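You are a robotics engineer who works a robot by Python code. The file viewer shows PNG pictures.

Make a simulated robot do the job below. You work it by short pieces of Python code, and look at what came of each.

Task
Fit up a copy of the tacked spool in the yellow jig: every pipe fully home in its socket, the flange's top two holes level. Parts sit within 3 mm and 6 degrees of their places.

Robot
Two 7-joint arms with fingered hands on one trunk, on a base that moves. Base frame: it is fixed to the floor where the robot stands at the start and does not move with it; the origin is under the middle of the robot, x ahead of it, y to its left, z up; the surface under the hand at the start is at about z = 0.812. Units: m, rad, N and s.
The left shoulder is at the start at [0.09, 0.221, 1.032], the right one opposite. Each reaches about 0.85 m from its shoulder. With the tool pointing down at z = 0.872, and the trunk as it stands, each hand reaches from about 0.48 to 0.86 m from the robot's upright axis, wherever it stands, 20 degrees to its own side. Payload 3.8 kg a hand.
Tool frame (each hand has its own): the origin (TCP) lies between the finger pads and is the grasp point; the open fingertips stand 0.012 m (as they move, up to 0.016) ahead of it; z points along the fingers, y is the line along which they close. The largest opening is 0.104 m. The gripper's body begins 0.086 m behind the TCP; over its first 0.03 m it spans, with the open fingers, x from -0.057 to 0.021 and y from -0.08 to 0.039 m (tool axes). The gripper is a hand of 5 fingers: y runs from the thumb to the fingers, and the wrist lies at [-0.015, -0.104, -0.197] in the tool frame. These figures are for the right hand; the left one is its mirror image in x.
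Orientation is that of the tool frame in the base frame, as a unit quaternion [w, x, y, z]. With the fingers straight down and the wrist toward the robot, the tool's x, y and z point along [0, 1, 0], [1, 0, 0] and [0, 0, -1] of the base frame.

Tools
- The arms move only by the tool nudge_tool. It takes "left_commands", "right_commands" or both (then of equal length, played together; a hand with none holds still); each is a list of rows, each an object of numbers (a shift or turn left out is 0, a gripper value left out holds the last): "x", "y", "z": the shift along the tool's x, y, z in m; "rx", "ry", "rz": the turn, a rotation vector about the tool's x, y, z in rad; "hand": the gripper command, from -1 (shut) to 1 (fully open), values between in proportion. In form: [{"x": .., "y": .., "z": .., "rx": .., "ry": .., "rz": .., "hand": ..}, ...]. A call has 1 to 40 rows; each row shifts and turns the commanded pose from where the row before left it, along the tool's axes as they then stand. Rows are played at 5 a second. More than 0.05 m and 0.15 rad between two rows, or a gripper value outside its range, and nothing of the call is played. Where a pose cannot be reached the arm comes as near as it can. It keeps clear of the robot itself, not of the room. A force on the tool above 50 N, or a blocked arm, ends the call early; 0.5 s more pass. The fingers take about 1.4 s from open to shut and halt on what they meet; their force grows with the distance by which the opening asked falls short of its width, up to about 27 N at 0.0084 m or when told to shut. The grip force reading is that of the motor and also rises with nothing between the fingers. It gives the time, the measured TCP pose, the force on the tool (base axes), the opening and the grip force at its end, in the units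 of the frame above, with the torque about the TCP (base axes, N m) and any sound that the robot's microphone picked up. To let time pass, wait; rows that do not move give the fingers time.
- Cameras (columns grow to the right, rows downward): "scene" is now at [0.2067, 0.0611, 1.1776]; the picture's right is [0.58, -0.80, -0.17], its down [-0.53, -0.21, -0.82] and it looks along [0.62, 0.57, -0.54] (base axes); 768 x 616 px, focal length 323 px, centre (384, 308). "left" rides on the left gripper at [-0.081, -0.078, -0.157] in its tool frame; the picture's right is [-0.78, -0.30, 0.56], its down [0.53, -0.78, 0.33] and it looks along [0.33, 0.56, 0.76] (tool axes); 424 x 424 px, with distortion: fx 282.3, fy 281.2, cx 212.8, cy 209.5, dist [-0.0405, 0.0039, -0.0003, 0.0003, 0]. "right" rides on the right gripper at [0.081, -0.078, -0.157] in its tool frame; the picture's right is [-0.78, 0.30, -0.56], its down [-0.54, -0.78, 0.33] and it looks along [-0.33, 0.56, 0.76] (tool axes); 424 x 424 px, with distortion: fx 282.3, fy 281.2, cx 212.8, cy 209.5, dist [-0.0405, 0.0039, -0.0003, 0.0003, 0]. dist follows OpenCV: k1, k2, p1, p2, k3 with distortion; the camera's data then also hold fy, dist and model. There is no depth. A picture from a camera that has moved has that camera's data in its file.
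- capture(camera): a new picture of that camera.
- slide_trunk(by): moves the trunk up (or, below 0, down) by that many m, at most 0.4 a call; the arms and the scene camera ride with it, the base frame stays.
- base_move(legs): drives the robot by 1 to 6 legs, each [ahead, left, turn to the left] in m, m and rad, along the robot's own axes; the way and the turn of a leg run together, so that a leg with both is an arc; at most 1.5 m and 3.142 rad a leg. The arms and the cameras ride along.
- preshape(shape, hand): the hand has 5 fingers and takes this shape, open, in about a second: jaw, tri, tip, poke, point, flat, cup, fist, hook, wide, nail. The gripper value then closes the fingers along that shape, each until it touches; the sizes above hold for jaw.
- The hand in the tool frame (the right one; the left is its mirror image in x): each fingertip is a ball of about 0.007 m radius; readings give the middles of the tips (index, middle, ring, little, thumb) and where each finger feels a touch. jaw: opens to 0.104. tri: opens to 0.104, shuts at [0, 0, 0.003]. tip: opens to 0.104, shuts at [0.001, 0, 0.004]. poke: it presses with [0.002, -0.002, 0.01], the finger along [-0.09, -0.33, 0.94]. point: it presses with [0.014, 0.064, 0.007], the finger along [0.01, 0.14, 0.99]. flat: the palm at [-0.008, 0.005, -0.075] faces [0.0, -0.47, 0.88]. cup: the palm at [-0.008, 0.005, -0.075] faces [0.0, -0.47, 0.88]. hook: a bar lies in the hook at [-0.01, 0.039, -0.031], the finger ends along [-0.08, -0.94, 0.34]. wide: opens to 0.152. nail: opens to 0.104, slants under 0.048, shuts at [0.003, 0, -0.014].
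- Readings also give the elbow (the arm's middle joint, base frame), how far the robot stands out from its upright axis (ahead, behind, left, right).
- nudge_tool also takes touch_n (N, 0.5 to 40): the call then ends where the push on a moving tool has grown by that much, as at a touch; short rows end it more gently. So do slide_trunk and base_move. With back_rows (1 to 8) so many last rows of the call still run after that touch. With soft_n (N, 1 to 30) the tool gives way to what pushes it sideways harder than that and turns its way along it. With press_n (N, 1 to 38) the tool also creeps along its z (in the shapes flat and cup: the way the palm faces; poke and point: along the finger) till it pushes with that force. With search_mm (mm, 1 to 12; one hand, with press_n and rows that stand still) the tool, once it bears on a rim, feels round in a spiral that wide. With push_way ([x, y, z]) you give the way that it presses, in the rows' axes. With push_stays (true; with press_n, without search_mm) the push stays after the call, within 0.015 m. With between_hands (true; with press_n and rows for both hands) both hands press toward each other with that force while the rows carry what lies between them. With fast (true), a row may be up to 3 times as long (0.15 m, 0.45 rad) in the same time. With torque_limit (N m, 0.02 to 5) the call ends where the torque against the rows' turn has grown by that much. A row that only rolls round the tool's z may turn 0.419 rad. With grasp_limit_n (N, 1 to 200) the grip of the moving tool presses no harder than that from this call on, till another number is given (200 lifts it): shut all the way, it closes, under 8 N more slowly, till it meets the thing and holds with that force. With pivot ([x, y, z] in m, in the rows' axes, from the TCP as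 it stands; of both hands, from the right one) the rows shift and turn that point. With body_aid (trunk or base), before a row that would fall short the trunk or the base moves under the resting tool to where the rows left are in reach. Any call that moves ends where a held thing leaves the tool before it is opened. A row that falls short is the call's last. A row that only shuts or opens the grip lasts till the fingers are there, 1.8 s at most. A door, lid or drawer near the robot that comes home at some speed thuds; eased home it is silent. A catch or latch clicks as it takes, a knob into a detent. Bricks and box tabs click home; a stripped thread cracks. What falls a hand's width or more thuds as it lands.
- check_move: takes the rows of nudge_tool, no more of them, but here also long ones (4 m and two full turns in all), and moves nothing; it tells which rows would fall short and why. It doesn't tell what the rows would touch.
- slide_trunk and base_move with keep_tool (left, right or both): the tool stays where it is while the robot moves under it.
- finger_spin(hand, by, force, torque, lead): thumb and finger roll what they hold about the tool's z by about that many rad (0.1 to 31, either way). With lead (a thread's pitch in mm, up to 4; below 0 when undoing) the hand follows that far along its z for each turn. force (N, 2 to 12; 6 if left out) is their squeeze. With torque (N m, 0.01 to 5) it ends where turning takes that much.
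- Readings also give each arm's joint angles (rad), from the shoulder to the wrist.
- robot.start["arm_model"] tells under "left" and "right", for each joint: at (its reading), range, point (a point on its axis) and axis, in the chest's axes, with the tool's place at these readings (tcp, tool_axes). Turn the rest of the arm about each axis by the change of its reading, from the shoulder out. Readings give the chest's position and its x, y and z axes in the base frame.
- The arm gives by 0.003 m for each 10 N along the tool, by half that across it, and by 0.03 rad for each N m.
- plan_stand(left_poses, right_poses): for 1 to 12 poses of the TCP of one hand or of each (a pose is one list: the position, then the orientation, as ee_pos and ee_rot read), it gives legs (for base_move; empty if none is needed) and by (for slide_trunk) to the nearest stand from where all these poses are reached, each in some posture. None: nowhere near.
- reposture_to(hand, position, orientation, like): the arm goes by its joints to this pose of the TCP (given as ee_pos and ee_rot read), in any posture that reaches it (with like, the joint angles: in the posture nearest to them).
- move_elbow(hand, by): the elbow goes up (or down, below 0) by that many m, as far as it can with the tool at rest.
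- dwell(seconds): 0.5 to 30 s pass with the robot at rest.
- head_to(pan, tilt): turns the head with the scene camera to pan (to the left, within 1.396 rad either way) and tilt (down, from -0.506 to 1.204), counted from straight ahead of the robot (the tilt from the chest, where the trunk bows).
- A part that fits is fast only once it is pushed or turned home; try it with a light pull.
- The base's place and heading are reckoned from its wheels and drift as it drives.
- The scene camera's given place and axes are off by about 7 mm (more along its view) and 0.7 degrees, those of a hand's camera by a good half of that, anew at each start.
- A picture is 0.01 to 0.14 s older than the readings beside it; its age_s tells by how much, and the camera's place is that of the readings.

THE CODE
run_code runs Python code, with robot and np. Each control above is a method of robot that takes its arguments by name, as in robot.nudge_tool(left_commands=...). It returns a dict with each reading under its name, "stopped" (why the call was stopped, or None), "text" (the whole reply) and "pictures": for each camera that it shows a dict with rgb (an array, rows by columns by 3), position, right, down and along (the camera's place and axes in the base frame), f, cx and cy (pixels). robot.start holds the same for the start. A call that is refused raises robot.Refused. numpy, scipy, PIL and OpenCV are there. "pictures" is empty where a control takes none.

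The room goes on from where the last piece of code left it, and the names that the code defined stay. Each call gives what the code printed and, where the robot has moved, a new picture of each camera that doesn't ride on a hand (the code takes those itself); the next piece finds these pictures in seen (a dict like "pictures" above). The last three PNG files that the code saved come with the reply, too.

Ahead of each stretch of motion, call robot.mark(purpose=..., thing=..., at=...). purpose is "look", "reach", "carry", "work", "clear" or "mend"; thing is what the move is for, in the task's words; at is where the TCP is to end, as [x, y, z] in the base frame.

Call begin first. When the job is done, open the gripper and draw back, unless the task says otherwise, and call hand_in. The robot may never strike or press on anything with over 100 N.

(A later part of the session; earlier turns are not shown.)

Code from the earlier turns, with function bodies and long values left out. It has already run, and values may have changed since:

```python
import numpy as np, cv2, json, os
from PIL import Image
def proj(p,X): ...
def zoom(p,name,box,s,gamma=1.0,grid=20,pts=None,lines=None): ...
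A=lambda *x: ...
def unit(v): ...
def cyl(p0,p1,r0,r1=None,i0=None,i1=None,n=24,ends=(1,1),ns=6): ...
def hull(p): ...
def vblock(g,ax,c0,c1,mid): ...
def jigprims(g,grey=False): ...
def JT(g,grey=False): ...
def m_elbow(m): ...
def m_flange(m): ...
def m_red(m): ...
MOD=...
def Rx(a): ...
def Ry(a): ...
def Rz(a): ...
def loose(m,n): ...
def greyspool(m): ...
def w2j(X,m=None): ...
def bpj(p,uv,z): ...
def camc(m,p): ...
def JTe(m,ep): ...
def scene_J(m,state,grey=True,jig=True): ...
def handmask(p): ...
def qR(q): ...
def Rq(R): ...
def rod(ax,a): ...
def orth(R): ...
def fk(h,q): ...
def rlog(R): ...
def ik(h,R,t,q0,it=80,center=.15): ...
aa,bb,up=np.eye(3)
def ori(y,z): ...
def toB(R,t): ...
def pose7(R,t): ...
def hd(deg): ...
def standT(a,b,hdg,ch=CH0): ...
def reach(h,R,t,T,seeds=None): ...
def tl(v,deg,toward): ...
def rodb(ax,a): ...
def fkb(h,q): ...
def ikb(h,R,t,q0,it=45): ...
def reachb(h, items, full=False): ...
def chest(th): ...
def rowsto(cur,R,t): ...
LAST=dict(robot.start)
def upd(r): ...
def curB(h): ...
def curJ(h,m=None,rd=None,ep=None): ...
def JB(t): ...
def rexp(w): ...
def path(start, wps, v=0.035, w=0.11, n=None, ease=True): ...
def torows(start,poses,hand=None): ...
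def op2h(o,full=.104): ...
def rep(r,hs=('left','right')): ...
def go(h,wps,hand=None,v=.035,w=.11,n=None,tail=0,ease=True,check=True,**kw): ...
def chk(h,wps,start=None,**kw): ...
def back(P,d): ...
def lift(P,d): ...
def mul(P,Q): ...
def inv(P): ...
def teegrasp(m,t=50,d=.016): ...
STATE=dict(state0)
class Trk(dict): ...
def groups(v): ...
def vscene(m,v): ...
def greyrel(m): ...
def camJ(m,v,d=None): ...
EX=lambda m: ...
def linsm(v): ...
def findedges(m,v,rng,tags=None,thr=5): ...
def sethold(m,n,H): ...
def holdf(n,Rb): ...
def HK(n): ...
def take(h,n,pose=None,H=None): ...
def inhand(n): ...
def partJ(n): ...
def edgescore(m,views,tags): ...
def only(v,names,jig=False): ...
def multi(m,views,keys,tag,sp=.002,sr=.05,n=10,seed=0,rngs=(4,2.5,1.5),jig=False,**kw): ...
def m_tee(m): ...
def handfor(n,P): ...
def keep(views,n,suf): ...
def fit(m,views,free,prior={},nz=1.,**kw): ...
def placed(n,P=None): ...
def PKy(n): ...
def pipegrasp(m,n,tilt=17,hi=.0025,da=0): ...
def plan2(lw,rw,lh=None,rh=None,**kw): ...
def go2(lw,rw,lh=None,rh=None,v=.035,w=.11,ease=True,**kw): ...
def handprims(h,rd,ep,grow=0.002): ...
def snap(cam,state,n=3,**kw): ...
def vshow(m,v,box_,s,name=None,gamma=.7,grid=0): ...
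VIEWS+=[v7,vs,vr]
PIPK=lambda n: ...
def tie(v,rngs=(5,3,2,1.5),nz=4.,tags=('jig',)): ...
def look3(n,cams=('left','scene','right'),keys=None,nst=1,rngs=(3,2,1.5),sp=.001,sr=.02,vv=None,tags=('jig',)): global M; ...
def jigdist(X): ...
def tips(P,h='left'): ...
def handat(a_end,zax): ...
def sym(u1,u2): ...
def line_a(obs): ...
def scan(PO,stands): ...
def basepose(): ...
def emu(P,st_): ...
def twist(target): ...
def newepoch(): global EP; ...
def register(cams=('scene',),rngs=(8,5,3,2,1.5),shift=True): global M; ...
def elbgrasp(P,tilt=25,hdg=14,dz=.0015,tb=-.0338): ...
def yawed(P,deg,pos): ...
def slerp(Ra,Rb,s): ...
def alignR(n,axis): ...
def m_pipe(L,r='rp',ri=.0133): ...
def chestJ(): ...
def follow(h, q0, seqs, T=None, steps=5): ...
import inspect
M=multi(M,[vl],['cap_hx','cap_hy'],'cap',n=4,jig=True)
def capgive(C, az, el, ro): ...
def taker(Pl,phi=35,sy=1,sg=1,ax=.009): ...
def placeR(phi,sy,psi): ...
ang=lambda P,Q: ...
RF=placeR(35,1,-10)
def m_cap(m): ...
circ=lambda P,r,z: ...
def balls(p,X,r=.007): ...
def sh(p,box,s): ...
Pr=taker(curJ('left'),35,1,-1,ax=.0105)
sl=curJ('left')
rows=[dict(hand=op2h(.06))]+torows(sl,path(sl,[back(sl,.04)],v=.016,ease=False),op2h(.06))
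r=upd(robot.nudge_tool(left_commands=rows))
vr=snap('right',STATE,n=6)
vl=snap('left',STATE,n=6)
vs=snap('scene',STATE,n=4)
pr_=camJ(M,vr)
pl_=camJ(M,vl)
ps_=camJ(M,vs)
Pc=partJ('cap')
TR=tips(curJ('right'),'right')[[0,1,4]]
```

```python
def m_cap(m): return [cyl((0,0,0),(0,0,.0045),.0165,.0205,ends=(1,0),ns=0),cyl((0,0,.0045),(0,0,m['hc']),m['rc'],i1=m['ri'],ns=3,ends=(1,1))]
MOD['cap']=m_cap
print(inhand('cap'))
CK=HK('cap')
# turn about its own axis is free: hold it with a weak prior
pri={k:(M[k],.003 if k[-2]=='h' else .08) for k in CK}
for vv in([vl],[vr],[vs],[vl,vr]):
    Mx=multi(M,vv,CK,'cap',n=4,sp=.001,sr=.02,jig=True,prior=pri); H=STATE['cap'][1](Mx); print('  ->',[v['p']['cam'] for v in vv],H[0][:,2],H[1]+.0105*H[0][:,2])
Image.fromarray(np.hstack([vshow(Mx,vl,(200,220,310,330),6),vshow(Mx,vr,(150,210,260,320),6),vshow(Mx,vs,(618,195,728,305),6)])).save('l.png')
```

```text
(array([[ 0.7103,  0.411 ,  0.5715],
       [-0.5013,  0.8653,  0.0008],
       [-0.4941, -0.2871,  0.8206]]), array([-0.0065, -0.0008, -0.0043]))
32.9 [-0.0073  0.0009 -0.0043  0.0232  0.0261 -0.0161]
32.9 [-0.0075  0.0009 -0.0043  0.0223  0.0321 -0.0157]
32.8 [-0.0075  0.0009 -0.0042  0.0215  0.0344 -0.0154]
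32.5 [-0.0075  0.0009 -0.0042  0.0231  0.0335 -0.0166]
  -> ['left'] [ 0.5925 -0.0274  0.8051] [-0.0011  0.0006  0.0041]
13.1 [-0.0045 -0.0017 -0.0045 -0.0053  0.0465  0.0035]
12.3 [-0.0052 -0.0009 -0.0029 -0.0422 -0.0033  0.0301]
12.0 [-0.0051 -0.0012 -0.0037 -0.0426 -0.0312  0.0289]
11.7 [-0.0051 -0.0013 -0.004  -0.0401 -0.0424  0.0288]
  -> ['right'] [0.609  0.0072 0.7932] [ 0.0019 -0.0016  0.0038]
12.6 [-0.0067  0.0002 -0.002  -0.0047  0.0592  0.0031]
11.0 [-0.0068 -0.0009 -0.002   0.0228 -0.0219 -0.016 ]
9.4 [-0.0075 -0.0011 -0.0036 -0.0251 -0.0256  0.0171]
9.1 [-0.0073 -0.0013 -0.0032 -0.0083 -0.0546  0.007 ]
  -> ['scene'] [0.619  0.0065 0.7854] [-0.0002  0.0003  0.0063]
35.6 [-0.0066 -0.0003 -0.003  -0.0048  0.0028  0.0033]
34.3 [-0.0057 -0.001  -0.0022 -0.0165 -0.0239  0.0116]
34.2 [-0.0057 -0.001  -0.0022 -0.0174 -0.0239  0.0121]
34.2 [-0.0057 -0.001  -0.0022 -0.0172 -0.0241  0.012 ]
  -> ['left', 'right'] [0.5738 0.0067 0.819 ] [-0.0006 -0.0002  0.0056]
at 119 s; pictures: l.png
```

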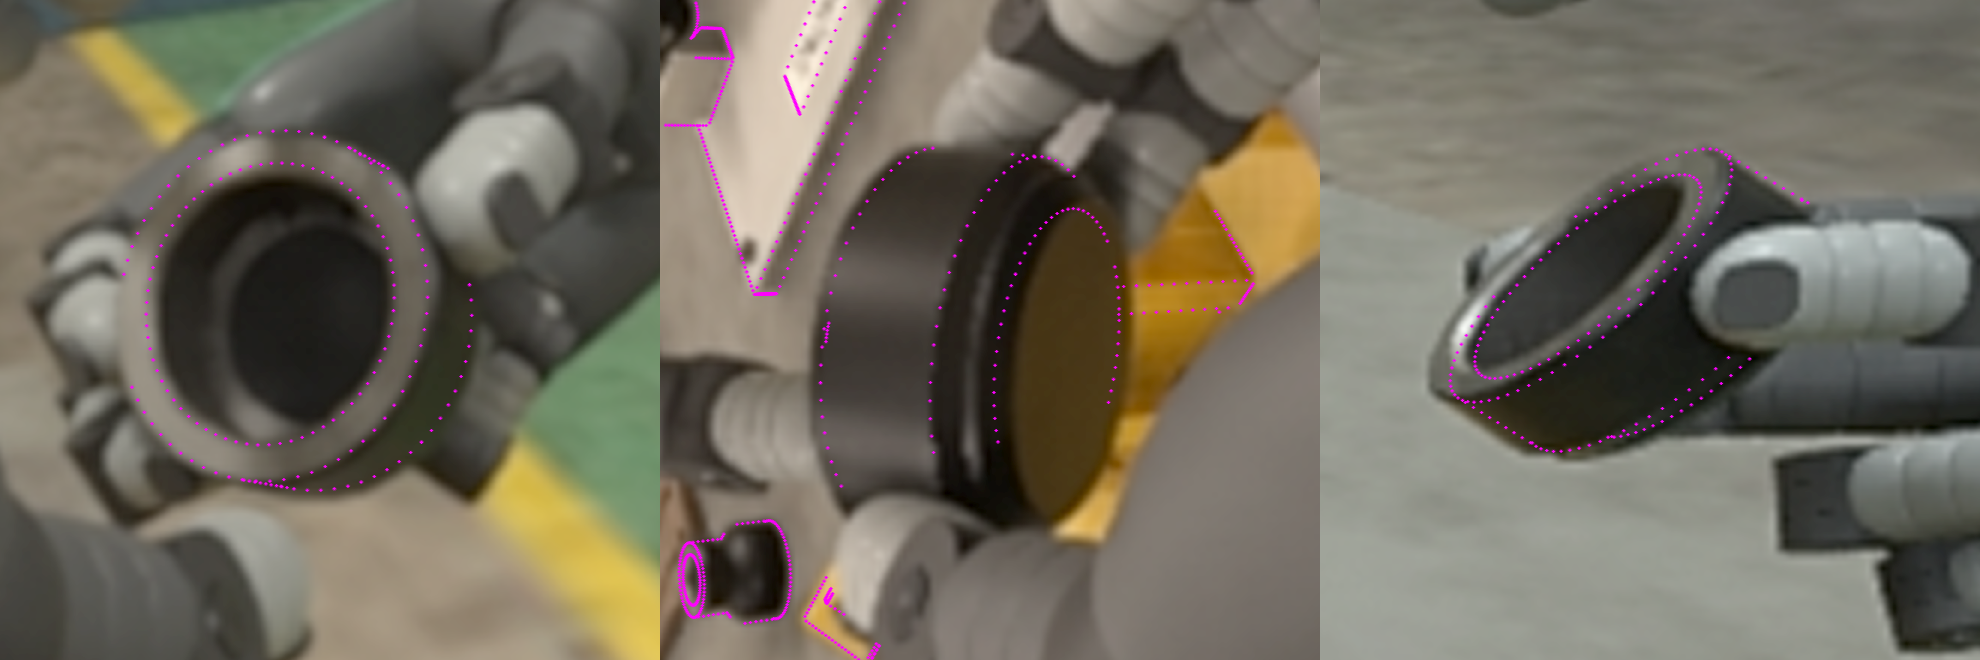

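```python
M['hc']=.0195
zc=unit(A(.59,0,.807)); Rb=ori(A(0,1,0),zc)
sethold(M,'cap',(Rb,A(-.0003,-.0003,.0045)-.0115*zc)); STATE['cap']=('right',holdf('cap',Rb))
# wanted turn of the cap: axis along +b, hand rolled by -10 degrees
Rcap=ori(RF[:,1],bb)
def capat(a,bm,z): return (Rcap,A(a,bm-M['hc'],z))
Pf=handfor('cap',capat(.399,.027,.069)); print(Pf)
LP=(ori(hd(40),-up),A(.41,.16,.215))
sr=curJ('right')
robot.mark(purpose='carry',thing='cap',at=JB(handfor('cap',capat(.399,.053,.06))[1]))
r=go2([LP],[(slerp(sr[0],Pf[0],.75),A(.41,.0,.115)),Pf],(op2h(.06),op2h(.06)),None,v=.03,w=.1)
vr=snap('right',STATE,n=6); vl=snap('left',STATE,n=6); vs=snap('scene',STATE,n=4)
Image.fromarray(np.hstack([vshow(M,vl,(0,0,424,424),2),vshow(M,vr,(0,0,424,424),2)])).save('l.png')
```

```text
(array([[ 0.1402,  0.9848, -0.1025],
       [ 0.5902,  0.    ,  0.8073],
       [ 0.795 , -0.1736, -0.5812]]), array([0.3998, 0.0155, 0.0718]))
left t=122.9 J [0.4114 0.1606 0.2169] y [0.766 0.643 0.002] z [-0.001  0.004 -1.   ] F [ 0.3 -0.4 -0.9] M [-0.02 -0.02 -0.05] open 0.0605 grip 0.1 q [ 2.12  0.77 -1.32  1.61  1.25 -1.59  0.87]
right t=122.9 J [0.3997 0.0156 0.0719] y [ 0.986 -0.001 -0.168] z [-0.098  0.81  -0.578] F [0.  0.1 0.3] M [-0.02  0.03 -0.01] open 0.0323 grip 27.6 q [ 2.09  0.51 -1.83  2.17 -2.51  1.25 -0.2 ]
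   right_touch : [[0.0066, 0.0209, 0.0054], [-0.0075, 0.0207, 0.0042], None, None, [0.0005, -0.022, 0.0038]]
   left joints allow a turn about the tool's z of : [1.92, -1.745]
   right joints allow a turn about the tool's z of : [6.283, -0.349]
at 123 s; pictures: scene, l.png
```

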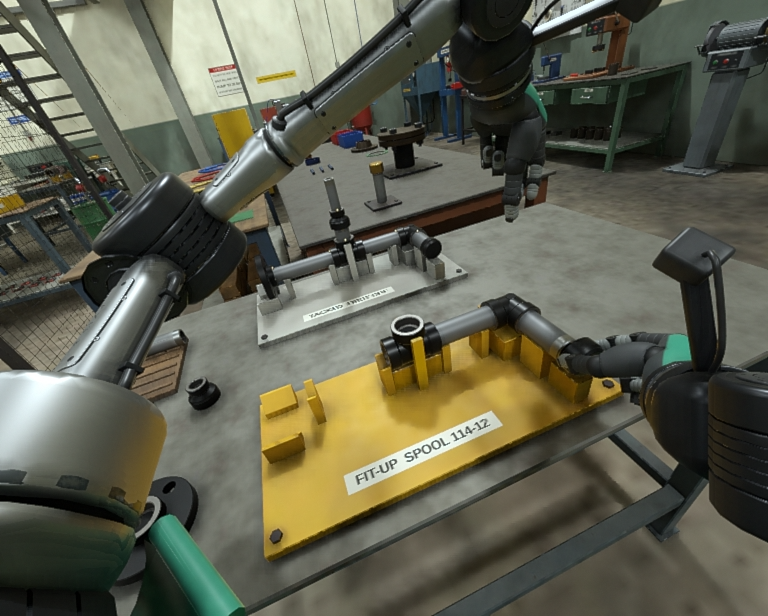

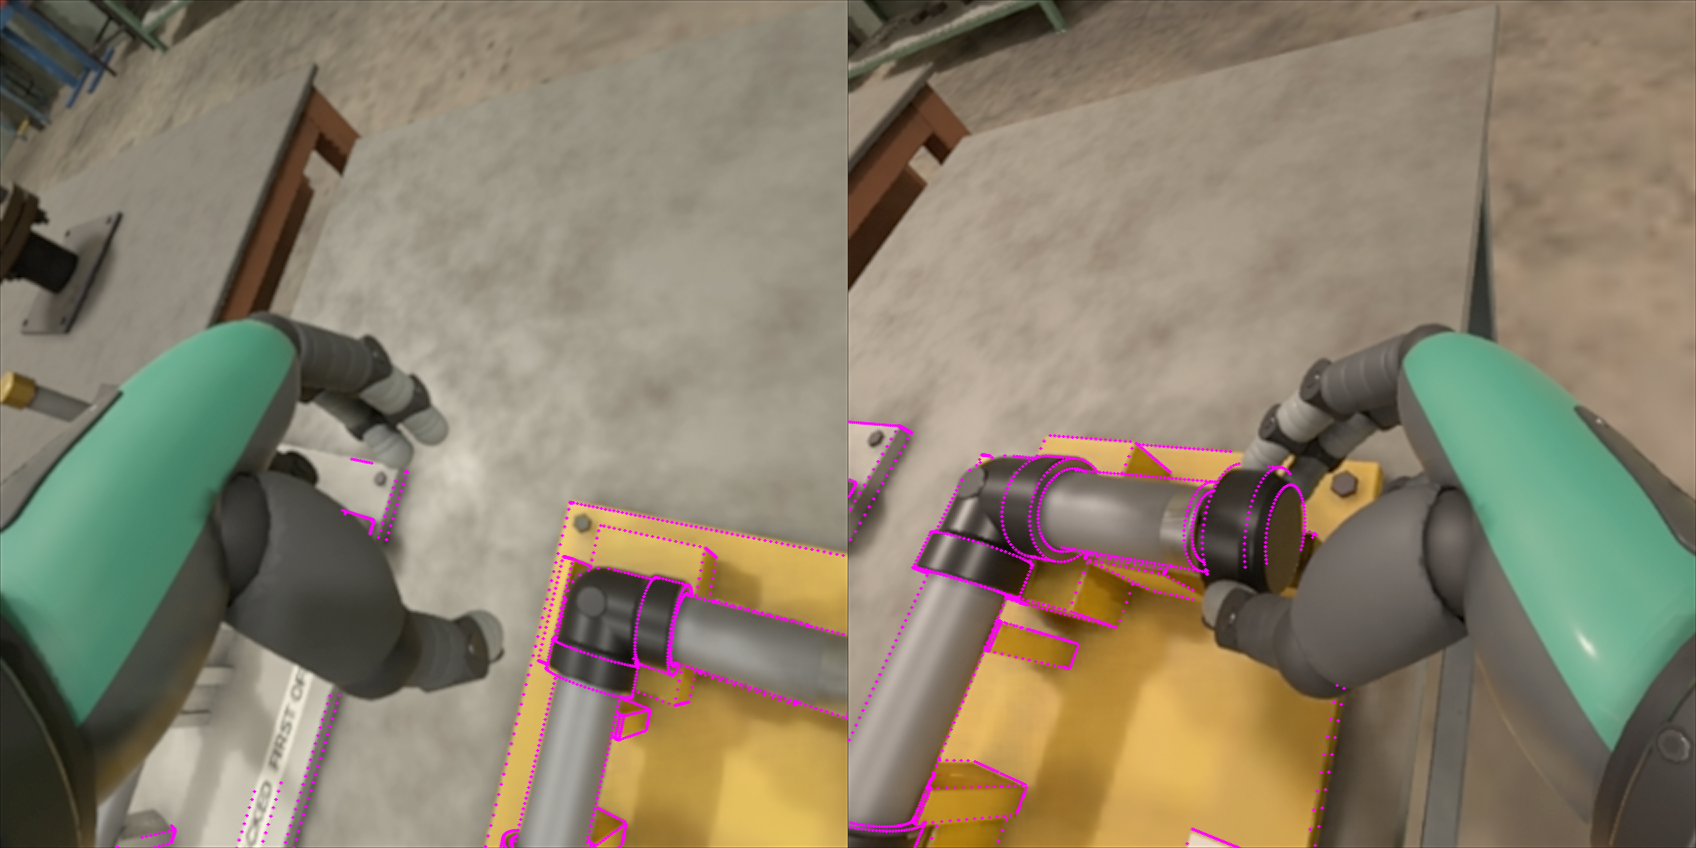

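```python
for v in(vr,vs,vl): tie(v,tags=('jig',),nz=4. if v['p']['cam']!='scene' else 1.5); print(v['p']['cam'],np.round(1000*(camJ(M,v)['position']-camJ(M,dict(v,nz=0))['position']),1),np.round(v['nz'][3:]*1000,1))
K3=['p3P_hx','p3P_hy','p3P_hz','p3P_hrx','p3P_hrz']
M=multi(M,[vr,vs,vl],K3,'p3',n=3,sp=.0005,sr=.01,jig=True,prior={k:(M[k],.002 if k[-2]=='h' else .03) for k in K3}); P3=partJ('p3'); e=P3[1]+np.sign(-P3[0][1,2])*P3[0][:,2]*M['L3']/2; print('p3 end',e,P3[0][:,2])
pri={k:(M[k],.003 if k[-2]=='h' else .05) for k in CK}
Mx=multi(M,[vr,vs],CK,'cap',n=5,sp=.001,sr=.02,jig=True,prior=pri); Pc=mul(curJ('right'),STATE['cap'][1](Mx)); print('cap mouth',Pc[1]+M['hc']*Pc[0][:,2],Pc[0][:,2]); print(partJ('cap')[1]+M['hc']*partJ('cap')[0][:,2])
Image.fromarray(np.hstack([vshow(Mx,vr,(140,210,250,320),8),vshow(Mx,vs,(535,310,615,390),11)])).save('l.png')
```

```text
right [ 0.8  0.5 -0.7] [ 0.  -1.7 -1.3]
scene [ 0.1 -0.2  0.2] [-0.   0.5  0.5]
left [-0.  -0.1 -0.1] [-1.6  0.4  1.5]
38.9 [0.3988 0.0864 0.0598 0.06   0.0115]
38.7 [0.3988 0.0864 0.0598 0.0595 0.0115]
37.9 [0.3988 0.0863 0.0598 0.0599 0.0121]
p3 end [0.3996 0.0438 0.0585] [ 0.0199 -0.9993 -0.0309]
18.3 [-0.0069 -0.0013 -0.0028 -0.0317 -0.027   0.0229]
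18.2 [-0.0069 -0.0013 -0.0028 -0.031  -0.0274  0.0222]
18.2 [-0.0069 -0.0013 -0.0028 -0.0306 -0.0307  0.0221]
18.1 [-0.0069 -0.0012 -0.0027 -0.029  -0.029   0.0209]
cap mouth [0.3984 0.0287 0.0677] [ 0.0356  0.999  -0.0287]
[0.3989 0.027  0.0691]
at 123 s; pictures: l.png
```

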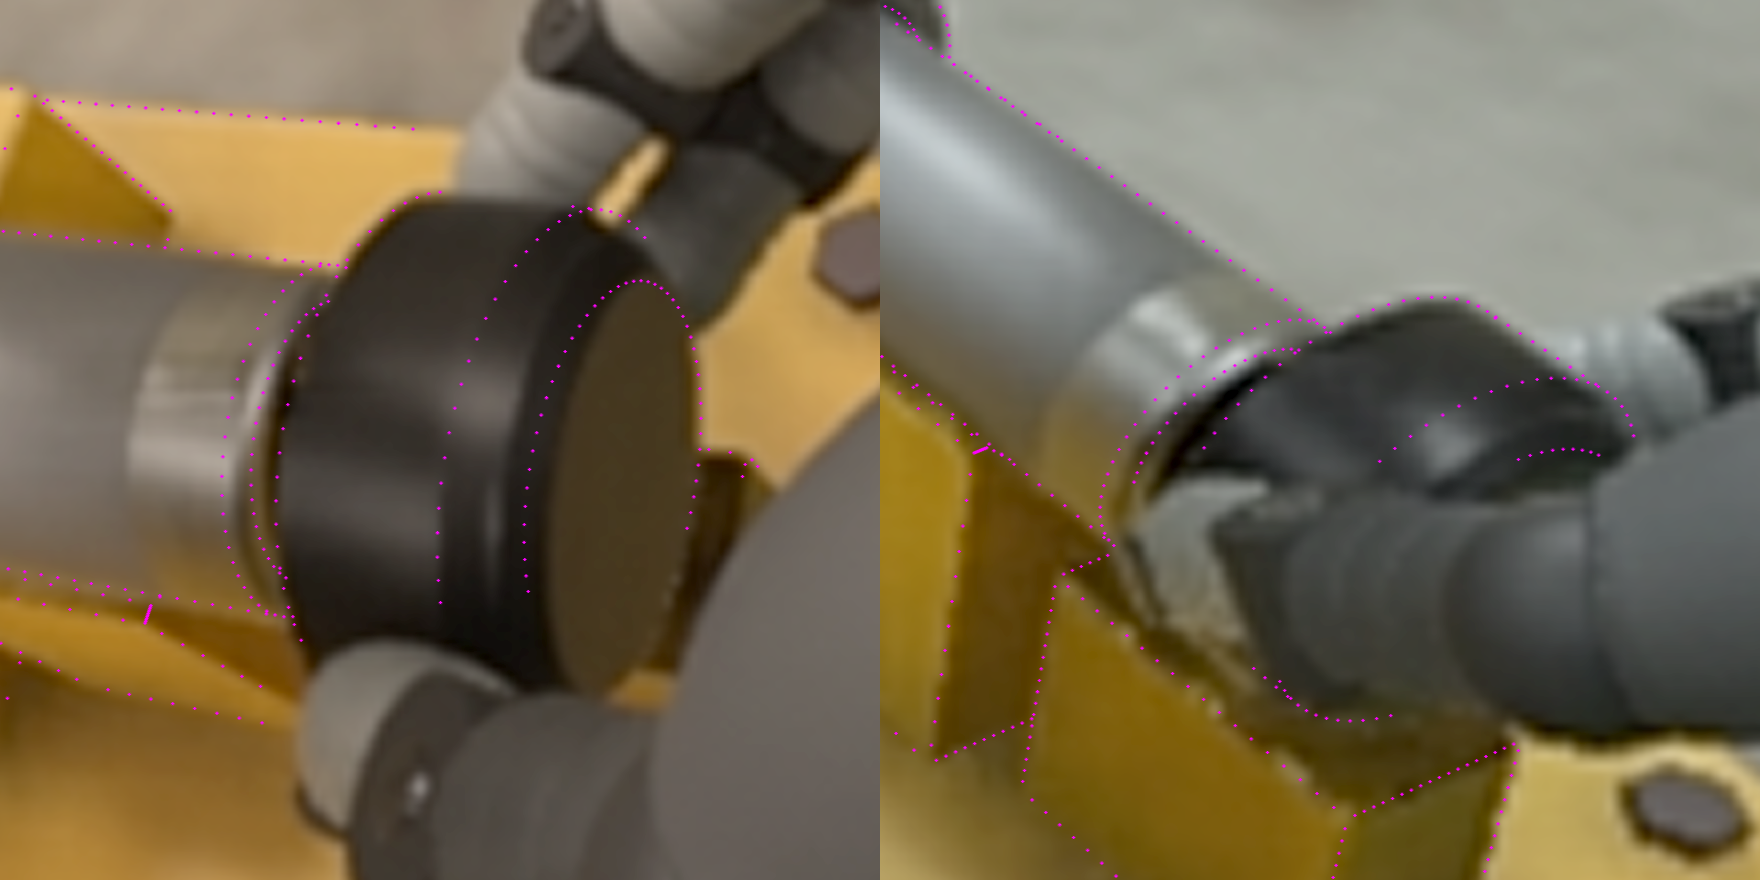

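```python
for k in CK: M[k]=.5*(M[k]+Mx[k])
M['p3P_hy']=.0848; M['p3P_hrx']=.02; M['p3P_hrz']=.005; M['p3P_hx']=.399
print(partJ('p3'))
Rcap=alignR('cap',bb)
Pf=handfor('cap',capat(.3992,.036,.0603))
r=go('right',[Pf],v=.004,touch_n=3,tail=1)
Pc=partJ('cap'); print('mouth',Pc[1]+M['hc']*Pc[0][:,2],Pc[0][:,2])
vr=snap('right',STATE,n=6); vs=snap('scene',STATE,n=4)
for v in(vr,vs): tie(v,tags=('jig',),nz=4. if v['p']['cam']!='scene' else 1.5); print(v['p']['cam'],np.round(1000*(camJ(M,v)['position']-camJ(M,dict(v,nz=0))['position']),1),np.round(v['nz'][3:]*1000,1))
pri={k:(M[k],.002 if k[-2]=='h' else .03) for k in CK}
Mx=multi(M,[vr,vs],CK,'cap',n=3,sp=.001,sr=.02,jig=True,prior=pri); Pc=mul(curJ('right'),STATE['cap'][1](Mx)); print('cap mouth',Pc[1]+M['hc']*Pc[0][:,2],Pc[0][:,2])
Image.fromarray(np.hstack([vshow(Mx,vr,(140,210,250,320),8),vshow(Mx,vs,(525,310,605,390),11)])).save('l.png')
```

```text
(array([[-0.2461,  0.9692,  0.0135],
       [-0.0121,  0.0108, -0.9999],
       [-0.9692, -0.2462,  0.0091]]), array([0.399 , 0.0848, 0.0598]))
right t=124.2 J [0.3998 0.0233 0.0648] y [ 0.985  0.015 -0.173] z [-0.112  0.814 -0.569] F [-0.3 -0.6  1. ] M [-0.03  0.01 -0.02] open 0.0322 grip 26.8 q [ 2.06  0.5  -1.84  2.15 -2.54  1.22 -0.2 ]
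   right_touch : [[0.0069, 0.0207, 0.0037], [-0.0068, 0.0214, 0.0045], None, None, [-0.0003, -0.0213, 0.0028]]
   right joints allow a turn about the tool's z of : [6.283, -0.349]
mouth [0.3985 0.0356 0.0614] [ 0.0047  1.     -0.0021]
right [-0.1  0.9 -1.4] [-1.2  0.6 -0.1]
scene [ 0.1 -0.3  0.3] [-0.2  0.5  0.3]
18.7 [-0.0068 -0.0014 -0.0038 -0.0223 -0.0346  0.0164]
18.7 [-0.0068 -0.0014 -0.0038 -0.0222 -0.0345  0.0163]
18.5 [-0.0068 -0.0014 -0.0038 -0.0226 -0.0348  0.0166]
cap mouth [0.3981 0.0357 0.0613] [ 0.0091  0.9997 -0.0242]
at 124 s; pictures: scene, l.png
```

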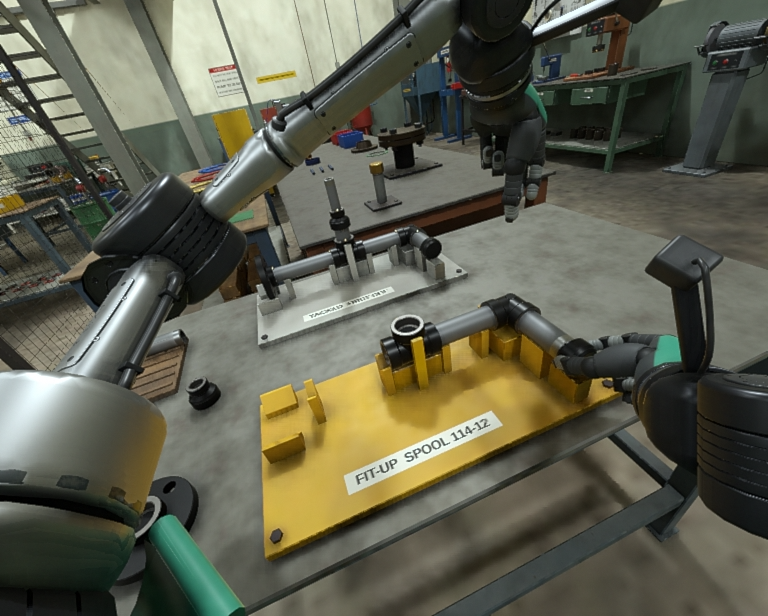

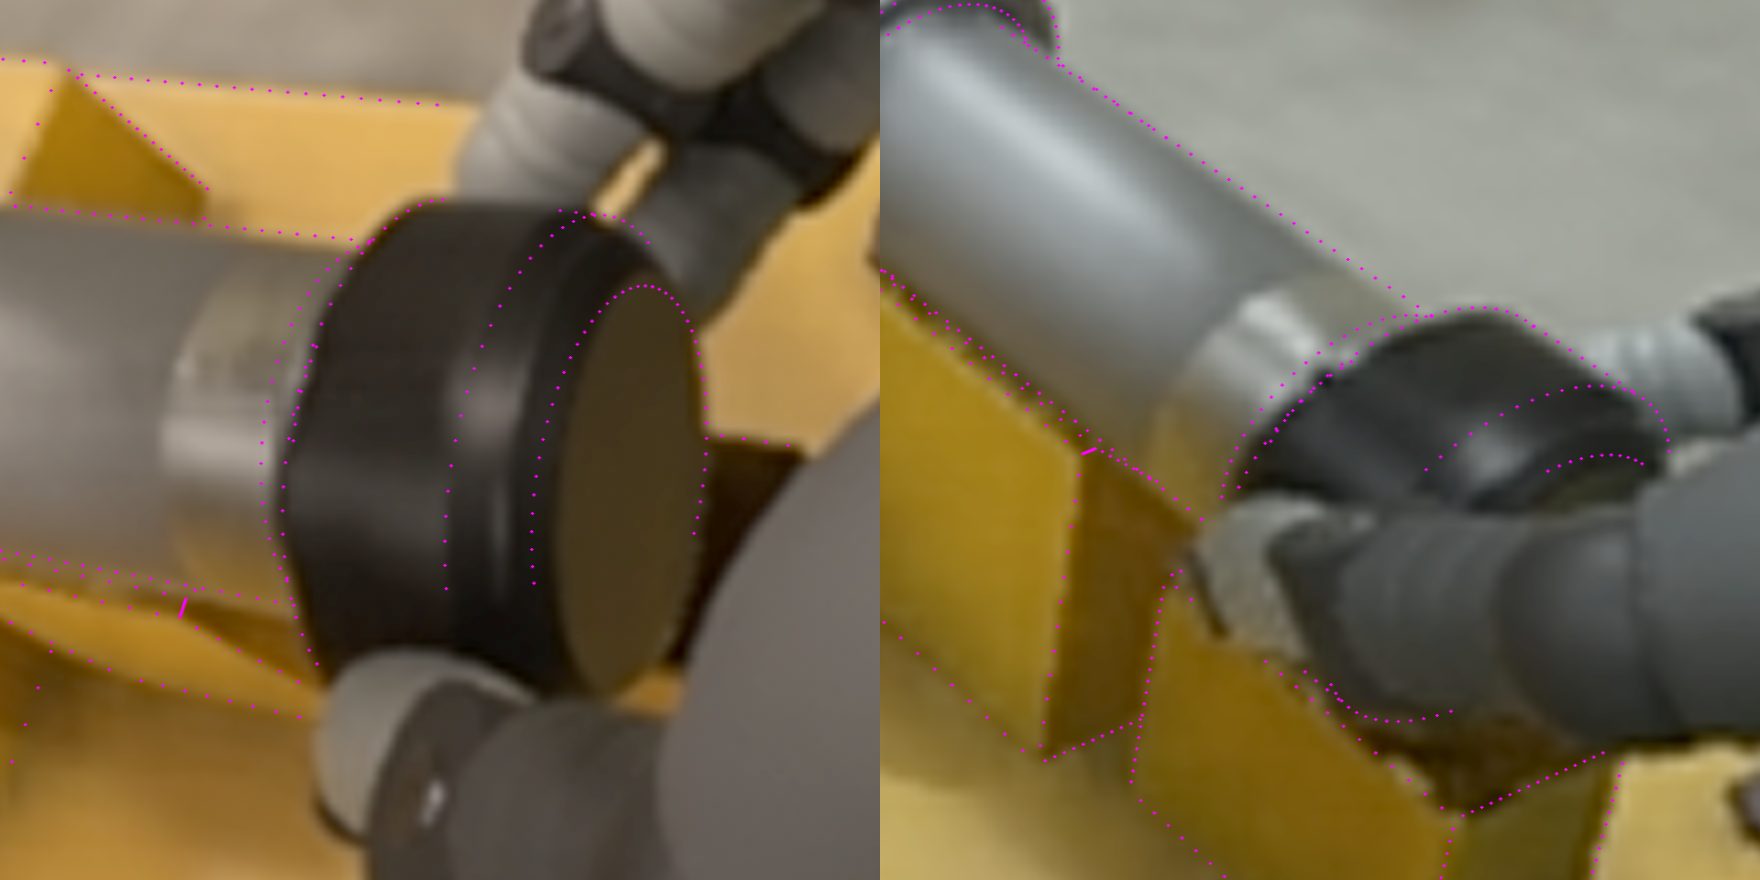

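```python
for k in CK: M[k]=.5*(M[k]+Mx[k])
Rcap=alignR('cap',bb)
robot.mark(purpose='work',thing='cap',at=JB(handfor('cap',capat(.399,.055,.06))[1]))
r=go('right',[handfor('cap',capat(.399,.039,.0602)),handfor('cap',capat(.399,.060,.0602))],v=.002,touch_n=9,ease=False)
Pc=partJ('cap'); print('mouth',Pc[1]+M['hc']*Pc[0][:,2],Pc[0][:,2])
vr=snap('right',STATE,n=6); vs=snap('scene',STATE,n=4)
for v in(vr,vs): tie(v,tags=('jig',),nz=4. if v['p']['cam']!='scene' else 1.5); print(v['p']['cam'],np.round(1000*(camJ(M,v)['position']-camJ(M,dict(v,nz=0))['position']),1),np.round(v['nz'][3:]*1000,1))
pri={k:(M[k],.002 if k[-2]=='h' else .03) for k in CK}
Mx=multi(M,[vr,vs],CK,'cap',n=3,sp=.001,sr=.02,jig=True,prior=pri); Pc=mul(curJ('right'),STATE['cap'][1](Mx)); print('cap mouth',Pc[1]+M['hc']*Pc[0][:,2],Pc[0][:,2])
Image.fromarray(np.hstack([vshow(Mx,vr,(80,200,250,340),6),vshow(Mx,vs,(500,290,605,395),8)])).save('l.png')
```

```text
STOPPED stopped in row 13 (right hand): the force on the tool changed by as much as was asked; the commanded pose now lies on the row's line, as far along as the tool got
right t=127.2 J [0.4002 0.0397 0.0641] y [ 0.985  0.023 -0.17 ] z [-0.117  0.817 -0.565] F [ 0.7 -4.7  1.3] M [-0.04  0.   -0.04] open 0.032 grip 26.9 q [ 2.05  0.46 -1.83  2.09 -2.54  1.2  -0.21]
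   right_touch : [[0.0077, 0.0207, 0.0049], [-0.0073, 0.0214, 0.0049], None, None, [0.0002, -0.0219, 0.0031]]
   right joints allow a turn about the tool's z of : [6.283, -0.349]
   stopped in row 13 (right hand) : the force on the tool changed by as much as was asked; the commanded pose now lies on the row's line, as far along as the tool got
mouth [0.3987 0.0521 0.0607] [-0.0008  1.     -0.0074]
right [ 0.  -0.  -1.2] [-1.4  1.1 -0.4]
scene [ 0.1 -0.2  0.3] [-0.2  0.5  0.3]
21.8 [-0.0061 -0.0008 -0.0035 -0.0152 -0.0343  0.0115]
20.5 [-0.0061 -0.0004 -0.0034 -0.0205 -0.0427  0.0153]
20.4 [-0.0062 -0.0004 -0.0034 -0.0202 -0.0423  0.0151]
cap mouth [0.3989 0.0527 0.061 ] [-0.007   0.9998 -0.0167]
at 127 s; pictures: scene, l.png
```

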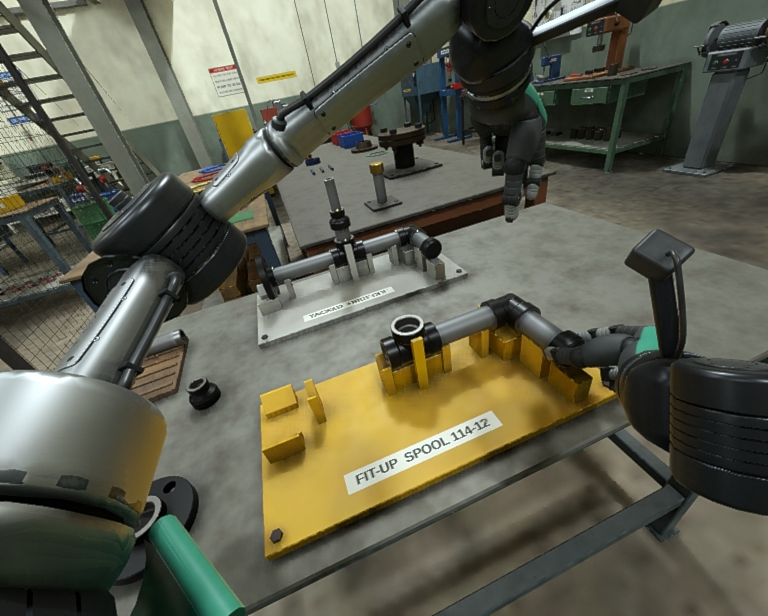

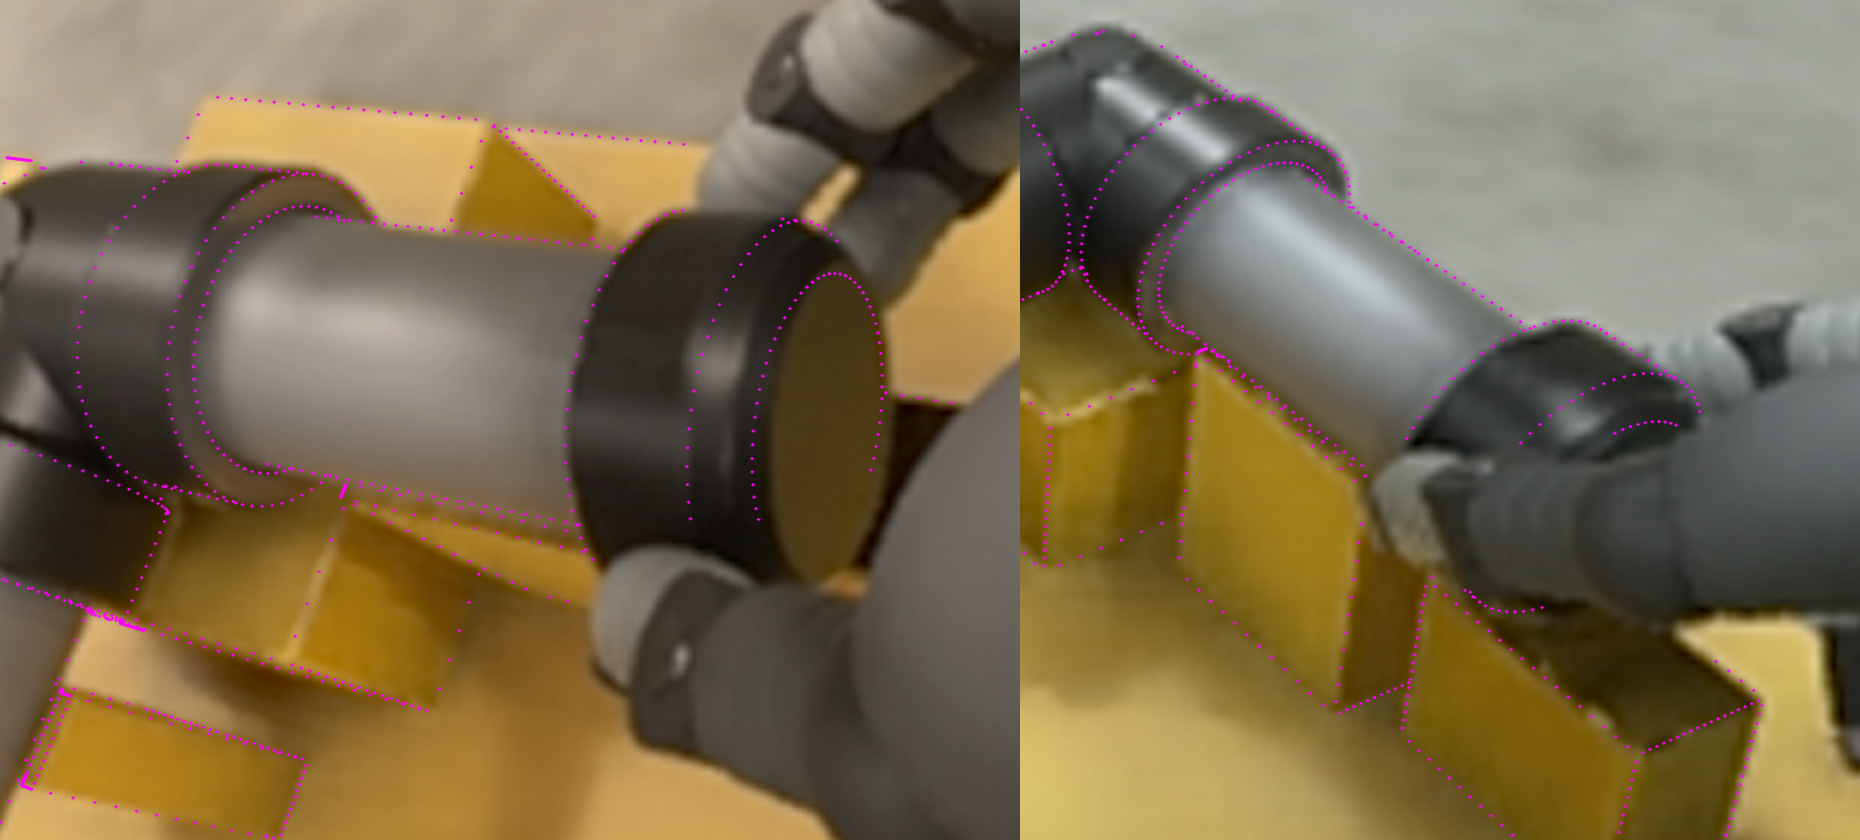

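```python
for k in CK: M[k]=Mx[k]
vr_prev=vr
s=curJ('right')
r=go('right',[(s[0],s[1]+A(0,.006,-.0005))],v=.0012,touch_n=11,ease=False)
Pc=partJ('cap'); print('mouth',Pc[1]+M['hc']*Pc[0][:,2],Pc[0][:,2])
vr=snap('right',STATE,n=6); vs=snap('scene',STATE,n=4); vl=snap('left',STATE,n=6)
for v in(vr,vs,vl): tie(v,tags=('jig',),nz=4. if v['p']['cam']!='scene' else 1.5); print(v['p']['cam'],np.round(1000*(camJ(M,v)['position']-camJ(M,dict(v,nz=0))['position']),1),np.round(v['nz'][3:]*1000,1))
pri={k:(M[k],.002 if k[-2]=='h' else .03) for k in CK}
Mx=multi(M,[vr,vs],CK,'cap',n=3,sp=.001,sr=.02,jig=True,prior=pri); Pc=mul(curJ('right'),STATE['cap'][1](Mx)); print('cap mouth',Pc[1]+M['hc']*Pc[0][:,2],Pc[0][:,2])
Mx=multi(Mx,[vr,vs,vl],PKy('elbow'),'elbow',n=2,sp=.0005,sr=.01,jig=True)
Image.fromarray(np.hstack([vshow(Mx,vr,(50,200,250,340),6),zoom(vl['p'],None,(260,260,424,400),6,gamma=.7,grid=0)])).save('l.png')
```

```text
STOPPED stopped in row 6 (right hand): the force on the tool changed by as much as was asked; the commanded pose now lies on the row's line, as far along as the tool got
right t=129.2 J [0.4005 0.0399 0.0641] y [ 0.985  0.021 -0.171] z [-0.116  0.817 -0.565] F [ 0.3 -6.   0.9] M [-0.05 -0.   -0.12] open 0.0321 grip 27.3 q [ 2.05  0.46 -1.83  2.09 -2.54  1.2  -0.21]
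   right_touch : [[0.0068, 0.0206, 0.0049], [-0.0072, 0.0211, 0.0058], None, None, [0.0004, -0.0216, 0.0032]]
   right joints allow a turn about the tool's z of : [6.283, -0.349]
   stopped in row 6 (right hand) : the force on the tool changed by as much as was asked; the commanded pose now lies on the row's line, as far along as the tool got
mouth [0.3992 0.053  0.061 ] [-0.0053  0.9998 -0.0167]
right [ 0.   0.1 -1.2] [-1.2  0.9 -0.4]
scene [ 0.1 -0.1  0.2] [-0.1  0.5  0.4]
left [ 0.7  0.6 -0.2] [ 1.2 -1.2 -0.6]
21.9 [-0.0062 -0.0006 -0.0033 -0.0162 -0.0463  0.0125]
21.7 [-0.0062 -0.0005 -0.0033 -0.0173 -0.0478  0.0132]
20.9 [-0.0062 -0.0007 -0.0033 -0.0145 -0.0453  0.0113]
cap mouth [0.3994 0.0531 0.0605] [-0.006   0.9996 -0.0288]
79.8 [ 0.3984  0.1505  0.0609  0.0069 -0.0068  0.0284]
79.7 [ 0.3984  0.1505  0.0608  0.0057 -0.0075  0.0274]
at 129 s; pictures: scene
```

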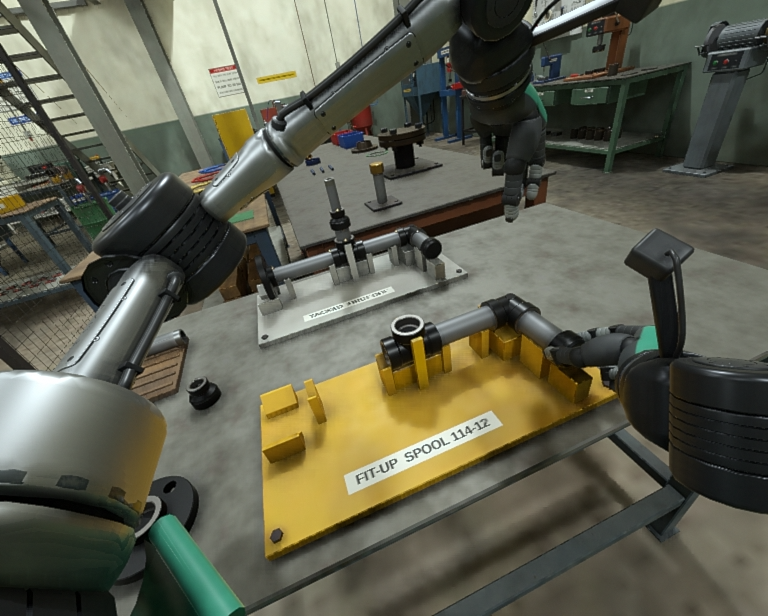

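```python
M=Mx
vshow(Mx,vr,(50,200,250,340),6,'l.png')
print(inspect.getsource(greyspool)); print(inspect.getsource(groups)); print(type(VIEWS),len(VIEWS))
for i,v in enumerate(VIEWS if isinstance(VIEWS,list) else VIEWS.values()):
    c=camJ(M,v); X=A(.399,.37+.045,.06); print(i,v['p']['cam'],c['position'],proj(c,X),np.linalg.norm(X-c['position']))
```

```text
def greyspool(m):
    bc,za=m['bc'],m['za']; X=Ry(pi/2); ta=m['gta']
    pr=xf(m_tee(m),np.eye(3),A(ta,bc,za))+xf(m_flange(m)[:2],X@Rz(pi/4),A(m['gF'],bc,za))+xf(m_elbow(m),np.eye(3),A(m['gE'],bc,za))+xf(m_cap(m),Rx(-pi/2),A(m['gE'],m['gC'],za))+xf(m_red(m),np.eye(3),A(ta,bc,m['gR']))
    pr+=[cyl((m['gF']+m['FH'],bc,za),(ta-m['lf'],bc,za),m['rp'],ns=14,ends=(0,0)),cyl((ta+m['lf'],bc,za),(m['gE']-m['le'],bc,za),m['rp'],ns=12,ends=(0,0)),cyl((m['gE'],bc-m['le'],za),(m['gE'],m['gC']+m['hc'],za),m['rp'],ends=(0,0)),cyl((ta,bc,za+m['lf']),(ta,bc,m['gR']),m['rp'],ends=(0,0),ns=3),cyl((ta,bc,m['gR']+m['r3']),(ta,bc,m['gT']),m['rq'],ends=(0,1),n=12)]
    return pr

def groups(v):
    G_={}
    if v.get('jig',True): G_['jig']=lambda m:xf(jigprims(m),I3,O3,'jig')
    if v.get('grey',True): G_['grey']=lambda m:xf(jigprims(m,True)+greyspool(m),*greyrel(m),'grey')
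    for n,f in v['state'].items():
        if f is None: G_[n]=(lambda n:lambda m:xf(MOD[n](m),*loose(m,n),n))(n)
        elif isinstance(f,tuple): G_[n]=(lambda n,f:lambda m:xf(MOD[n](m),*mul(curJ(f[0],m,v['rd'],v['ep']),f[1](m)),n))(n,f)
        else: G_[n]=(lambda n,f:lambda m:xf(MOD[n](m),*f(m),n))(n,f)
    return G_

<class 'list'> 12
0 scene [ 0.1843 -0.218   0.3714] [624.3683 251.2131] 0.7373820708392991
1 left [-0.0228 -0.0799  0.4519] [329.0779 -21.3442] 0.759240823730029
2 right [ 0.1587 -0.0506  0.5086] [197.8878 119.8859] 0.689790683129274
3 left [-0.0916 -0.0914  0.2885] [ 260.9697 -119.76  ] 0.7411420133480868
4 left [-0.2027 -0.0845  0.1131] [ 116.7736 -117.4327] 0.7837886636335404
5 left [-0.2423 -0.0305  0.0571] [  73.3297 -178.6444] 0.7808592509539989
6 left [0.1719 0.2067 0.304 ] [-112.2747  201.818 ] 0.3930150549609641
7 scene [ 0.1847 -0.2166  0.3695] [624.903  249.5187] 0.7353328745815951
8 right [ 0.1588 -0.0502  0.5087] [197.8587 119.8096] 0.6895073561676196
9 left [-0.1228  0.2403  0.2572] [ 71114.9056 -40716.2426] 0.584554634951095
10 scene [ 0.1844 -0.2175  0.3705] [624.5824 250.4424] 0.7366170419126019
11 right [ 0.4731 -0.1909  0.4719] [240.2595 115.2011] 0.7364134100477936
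at 129 s; pictures: l.png
```

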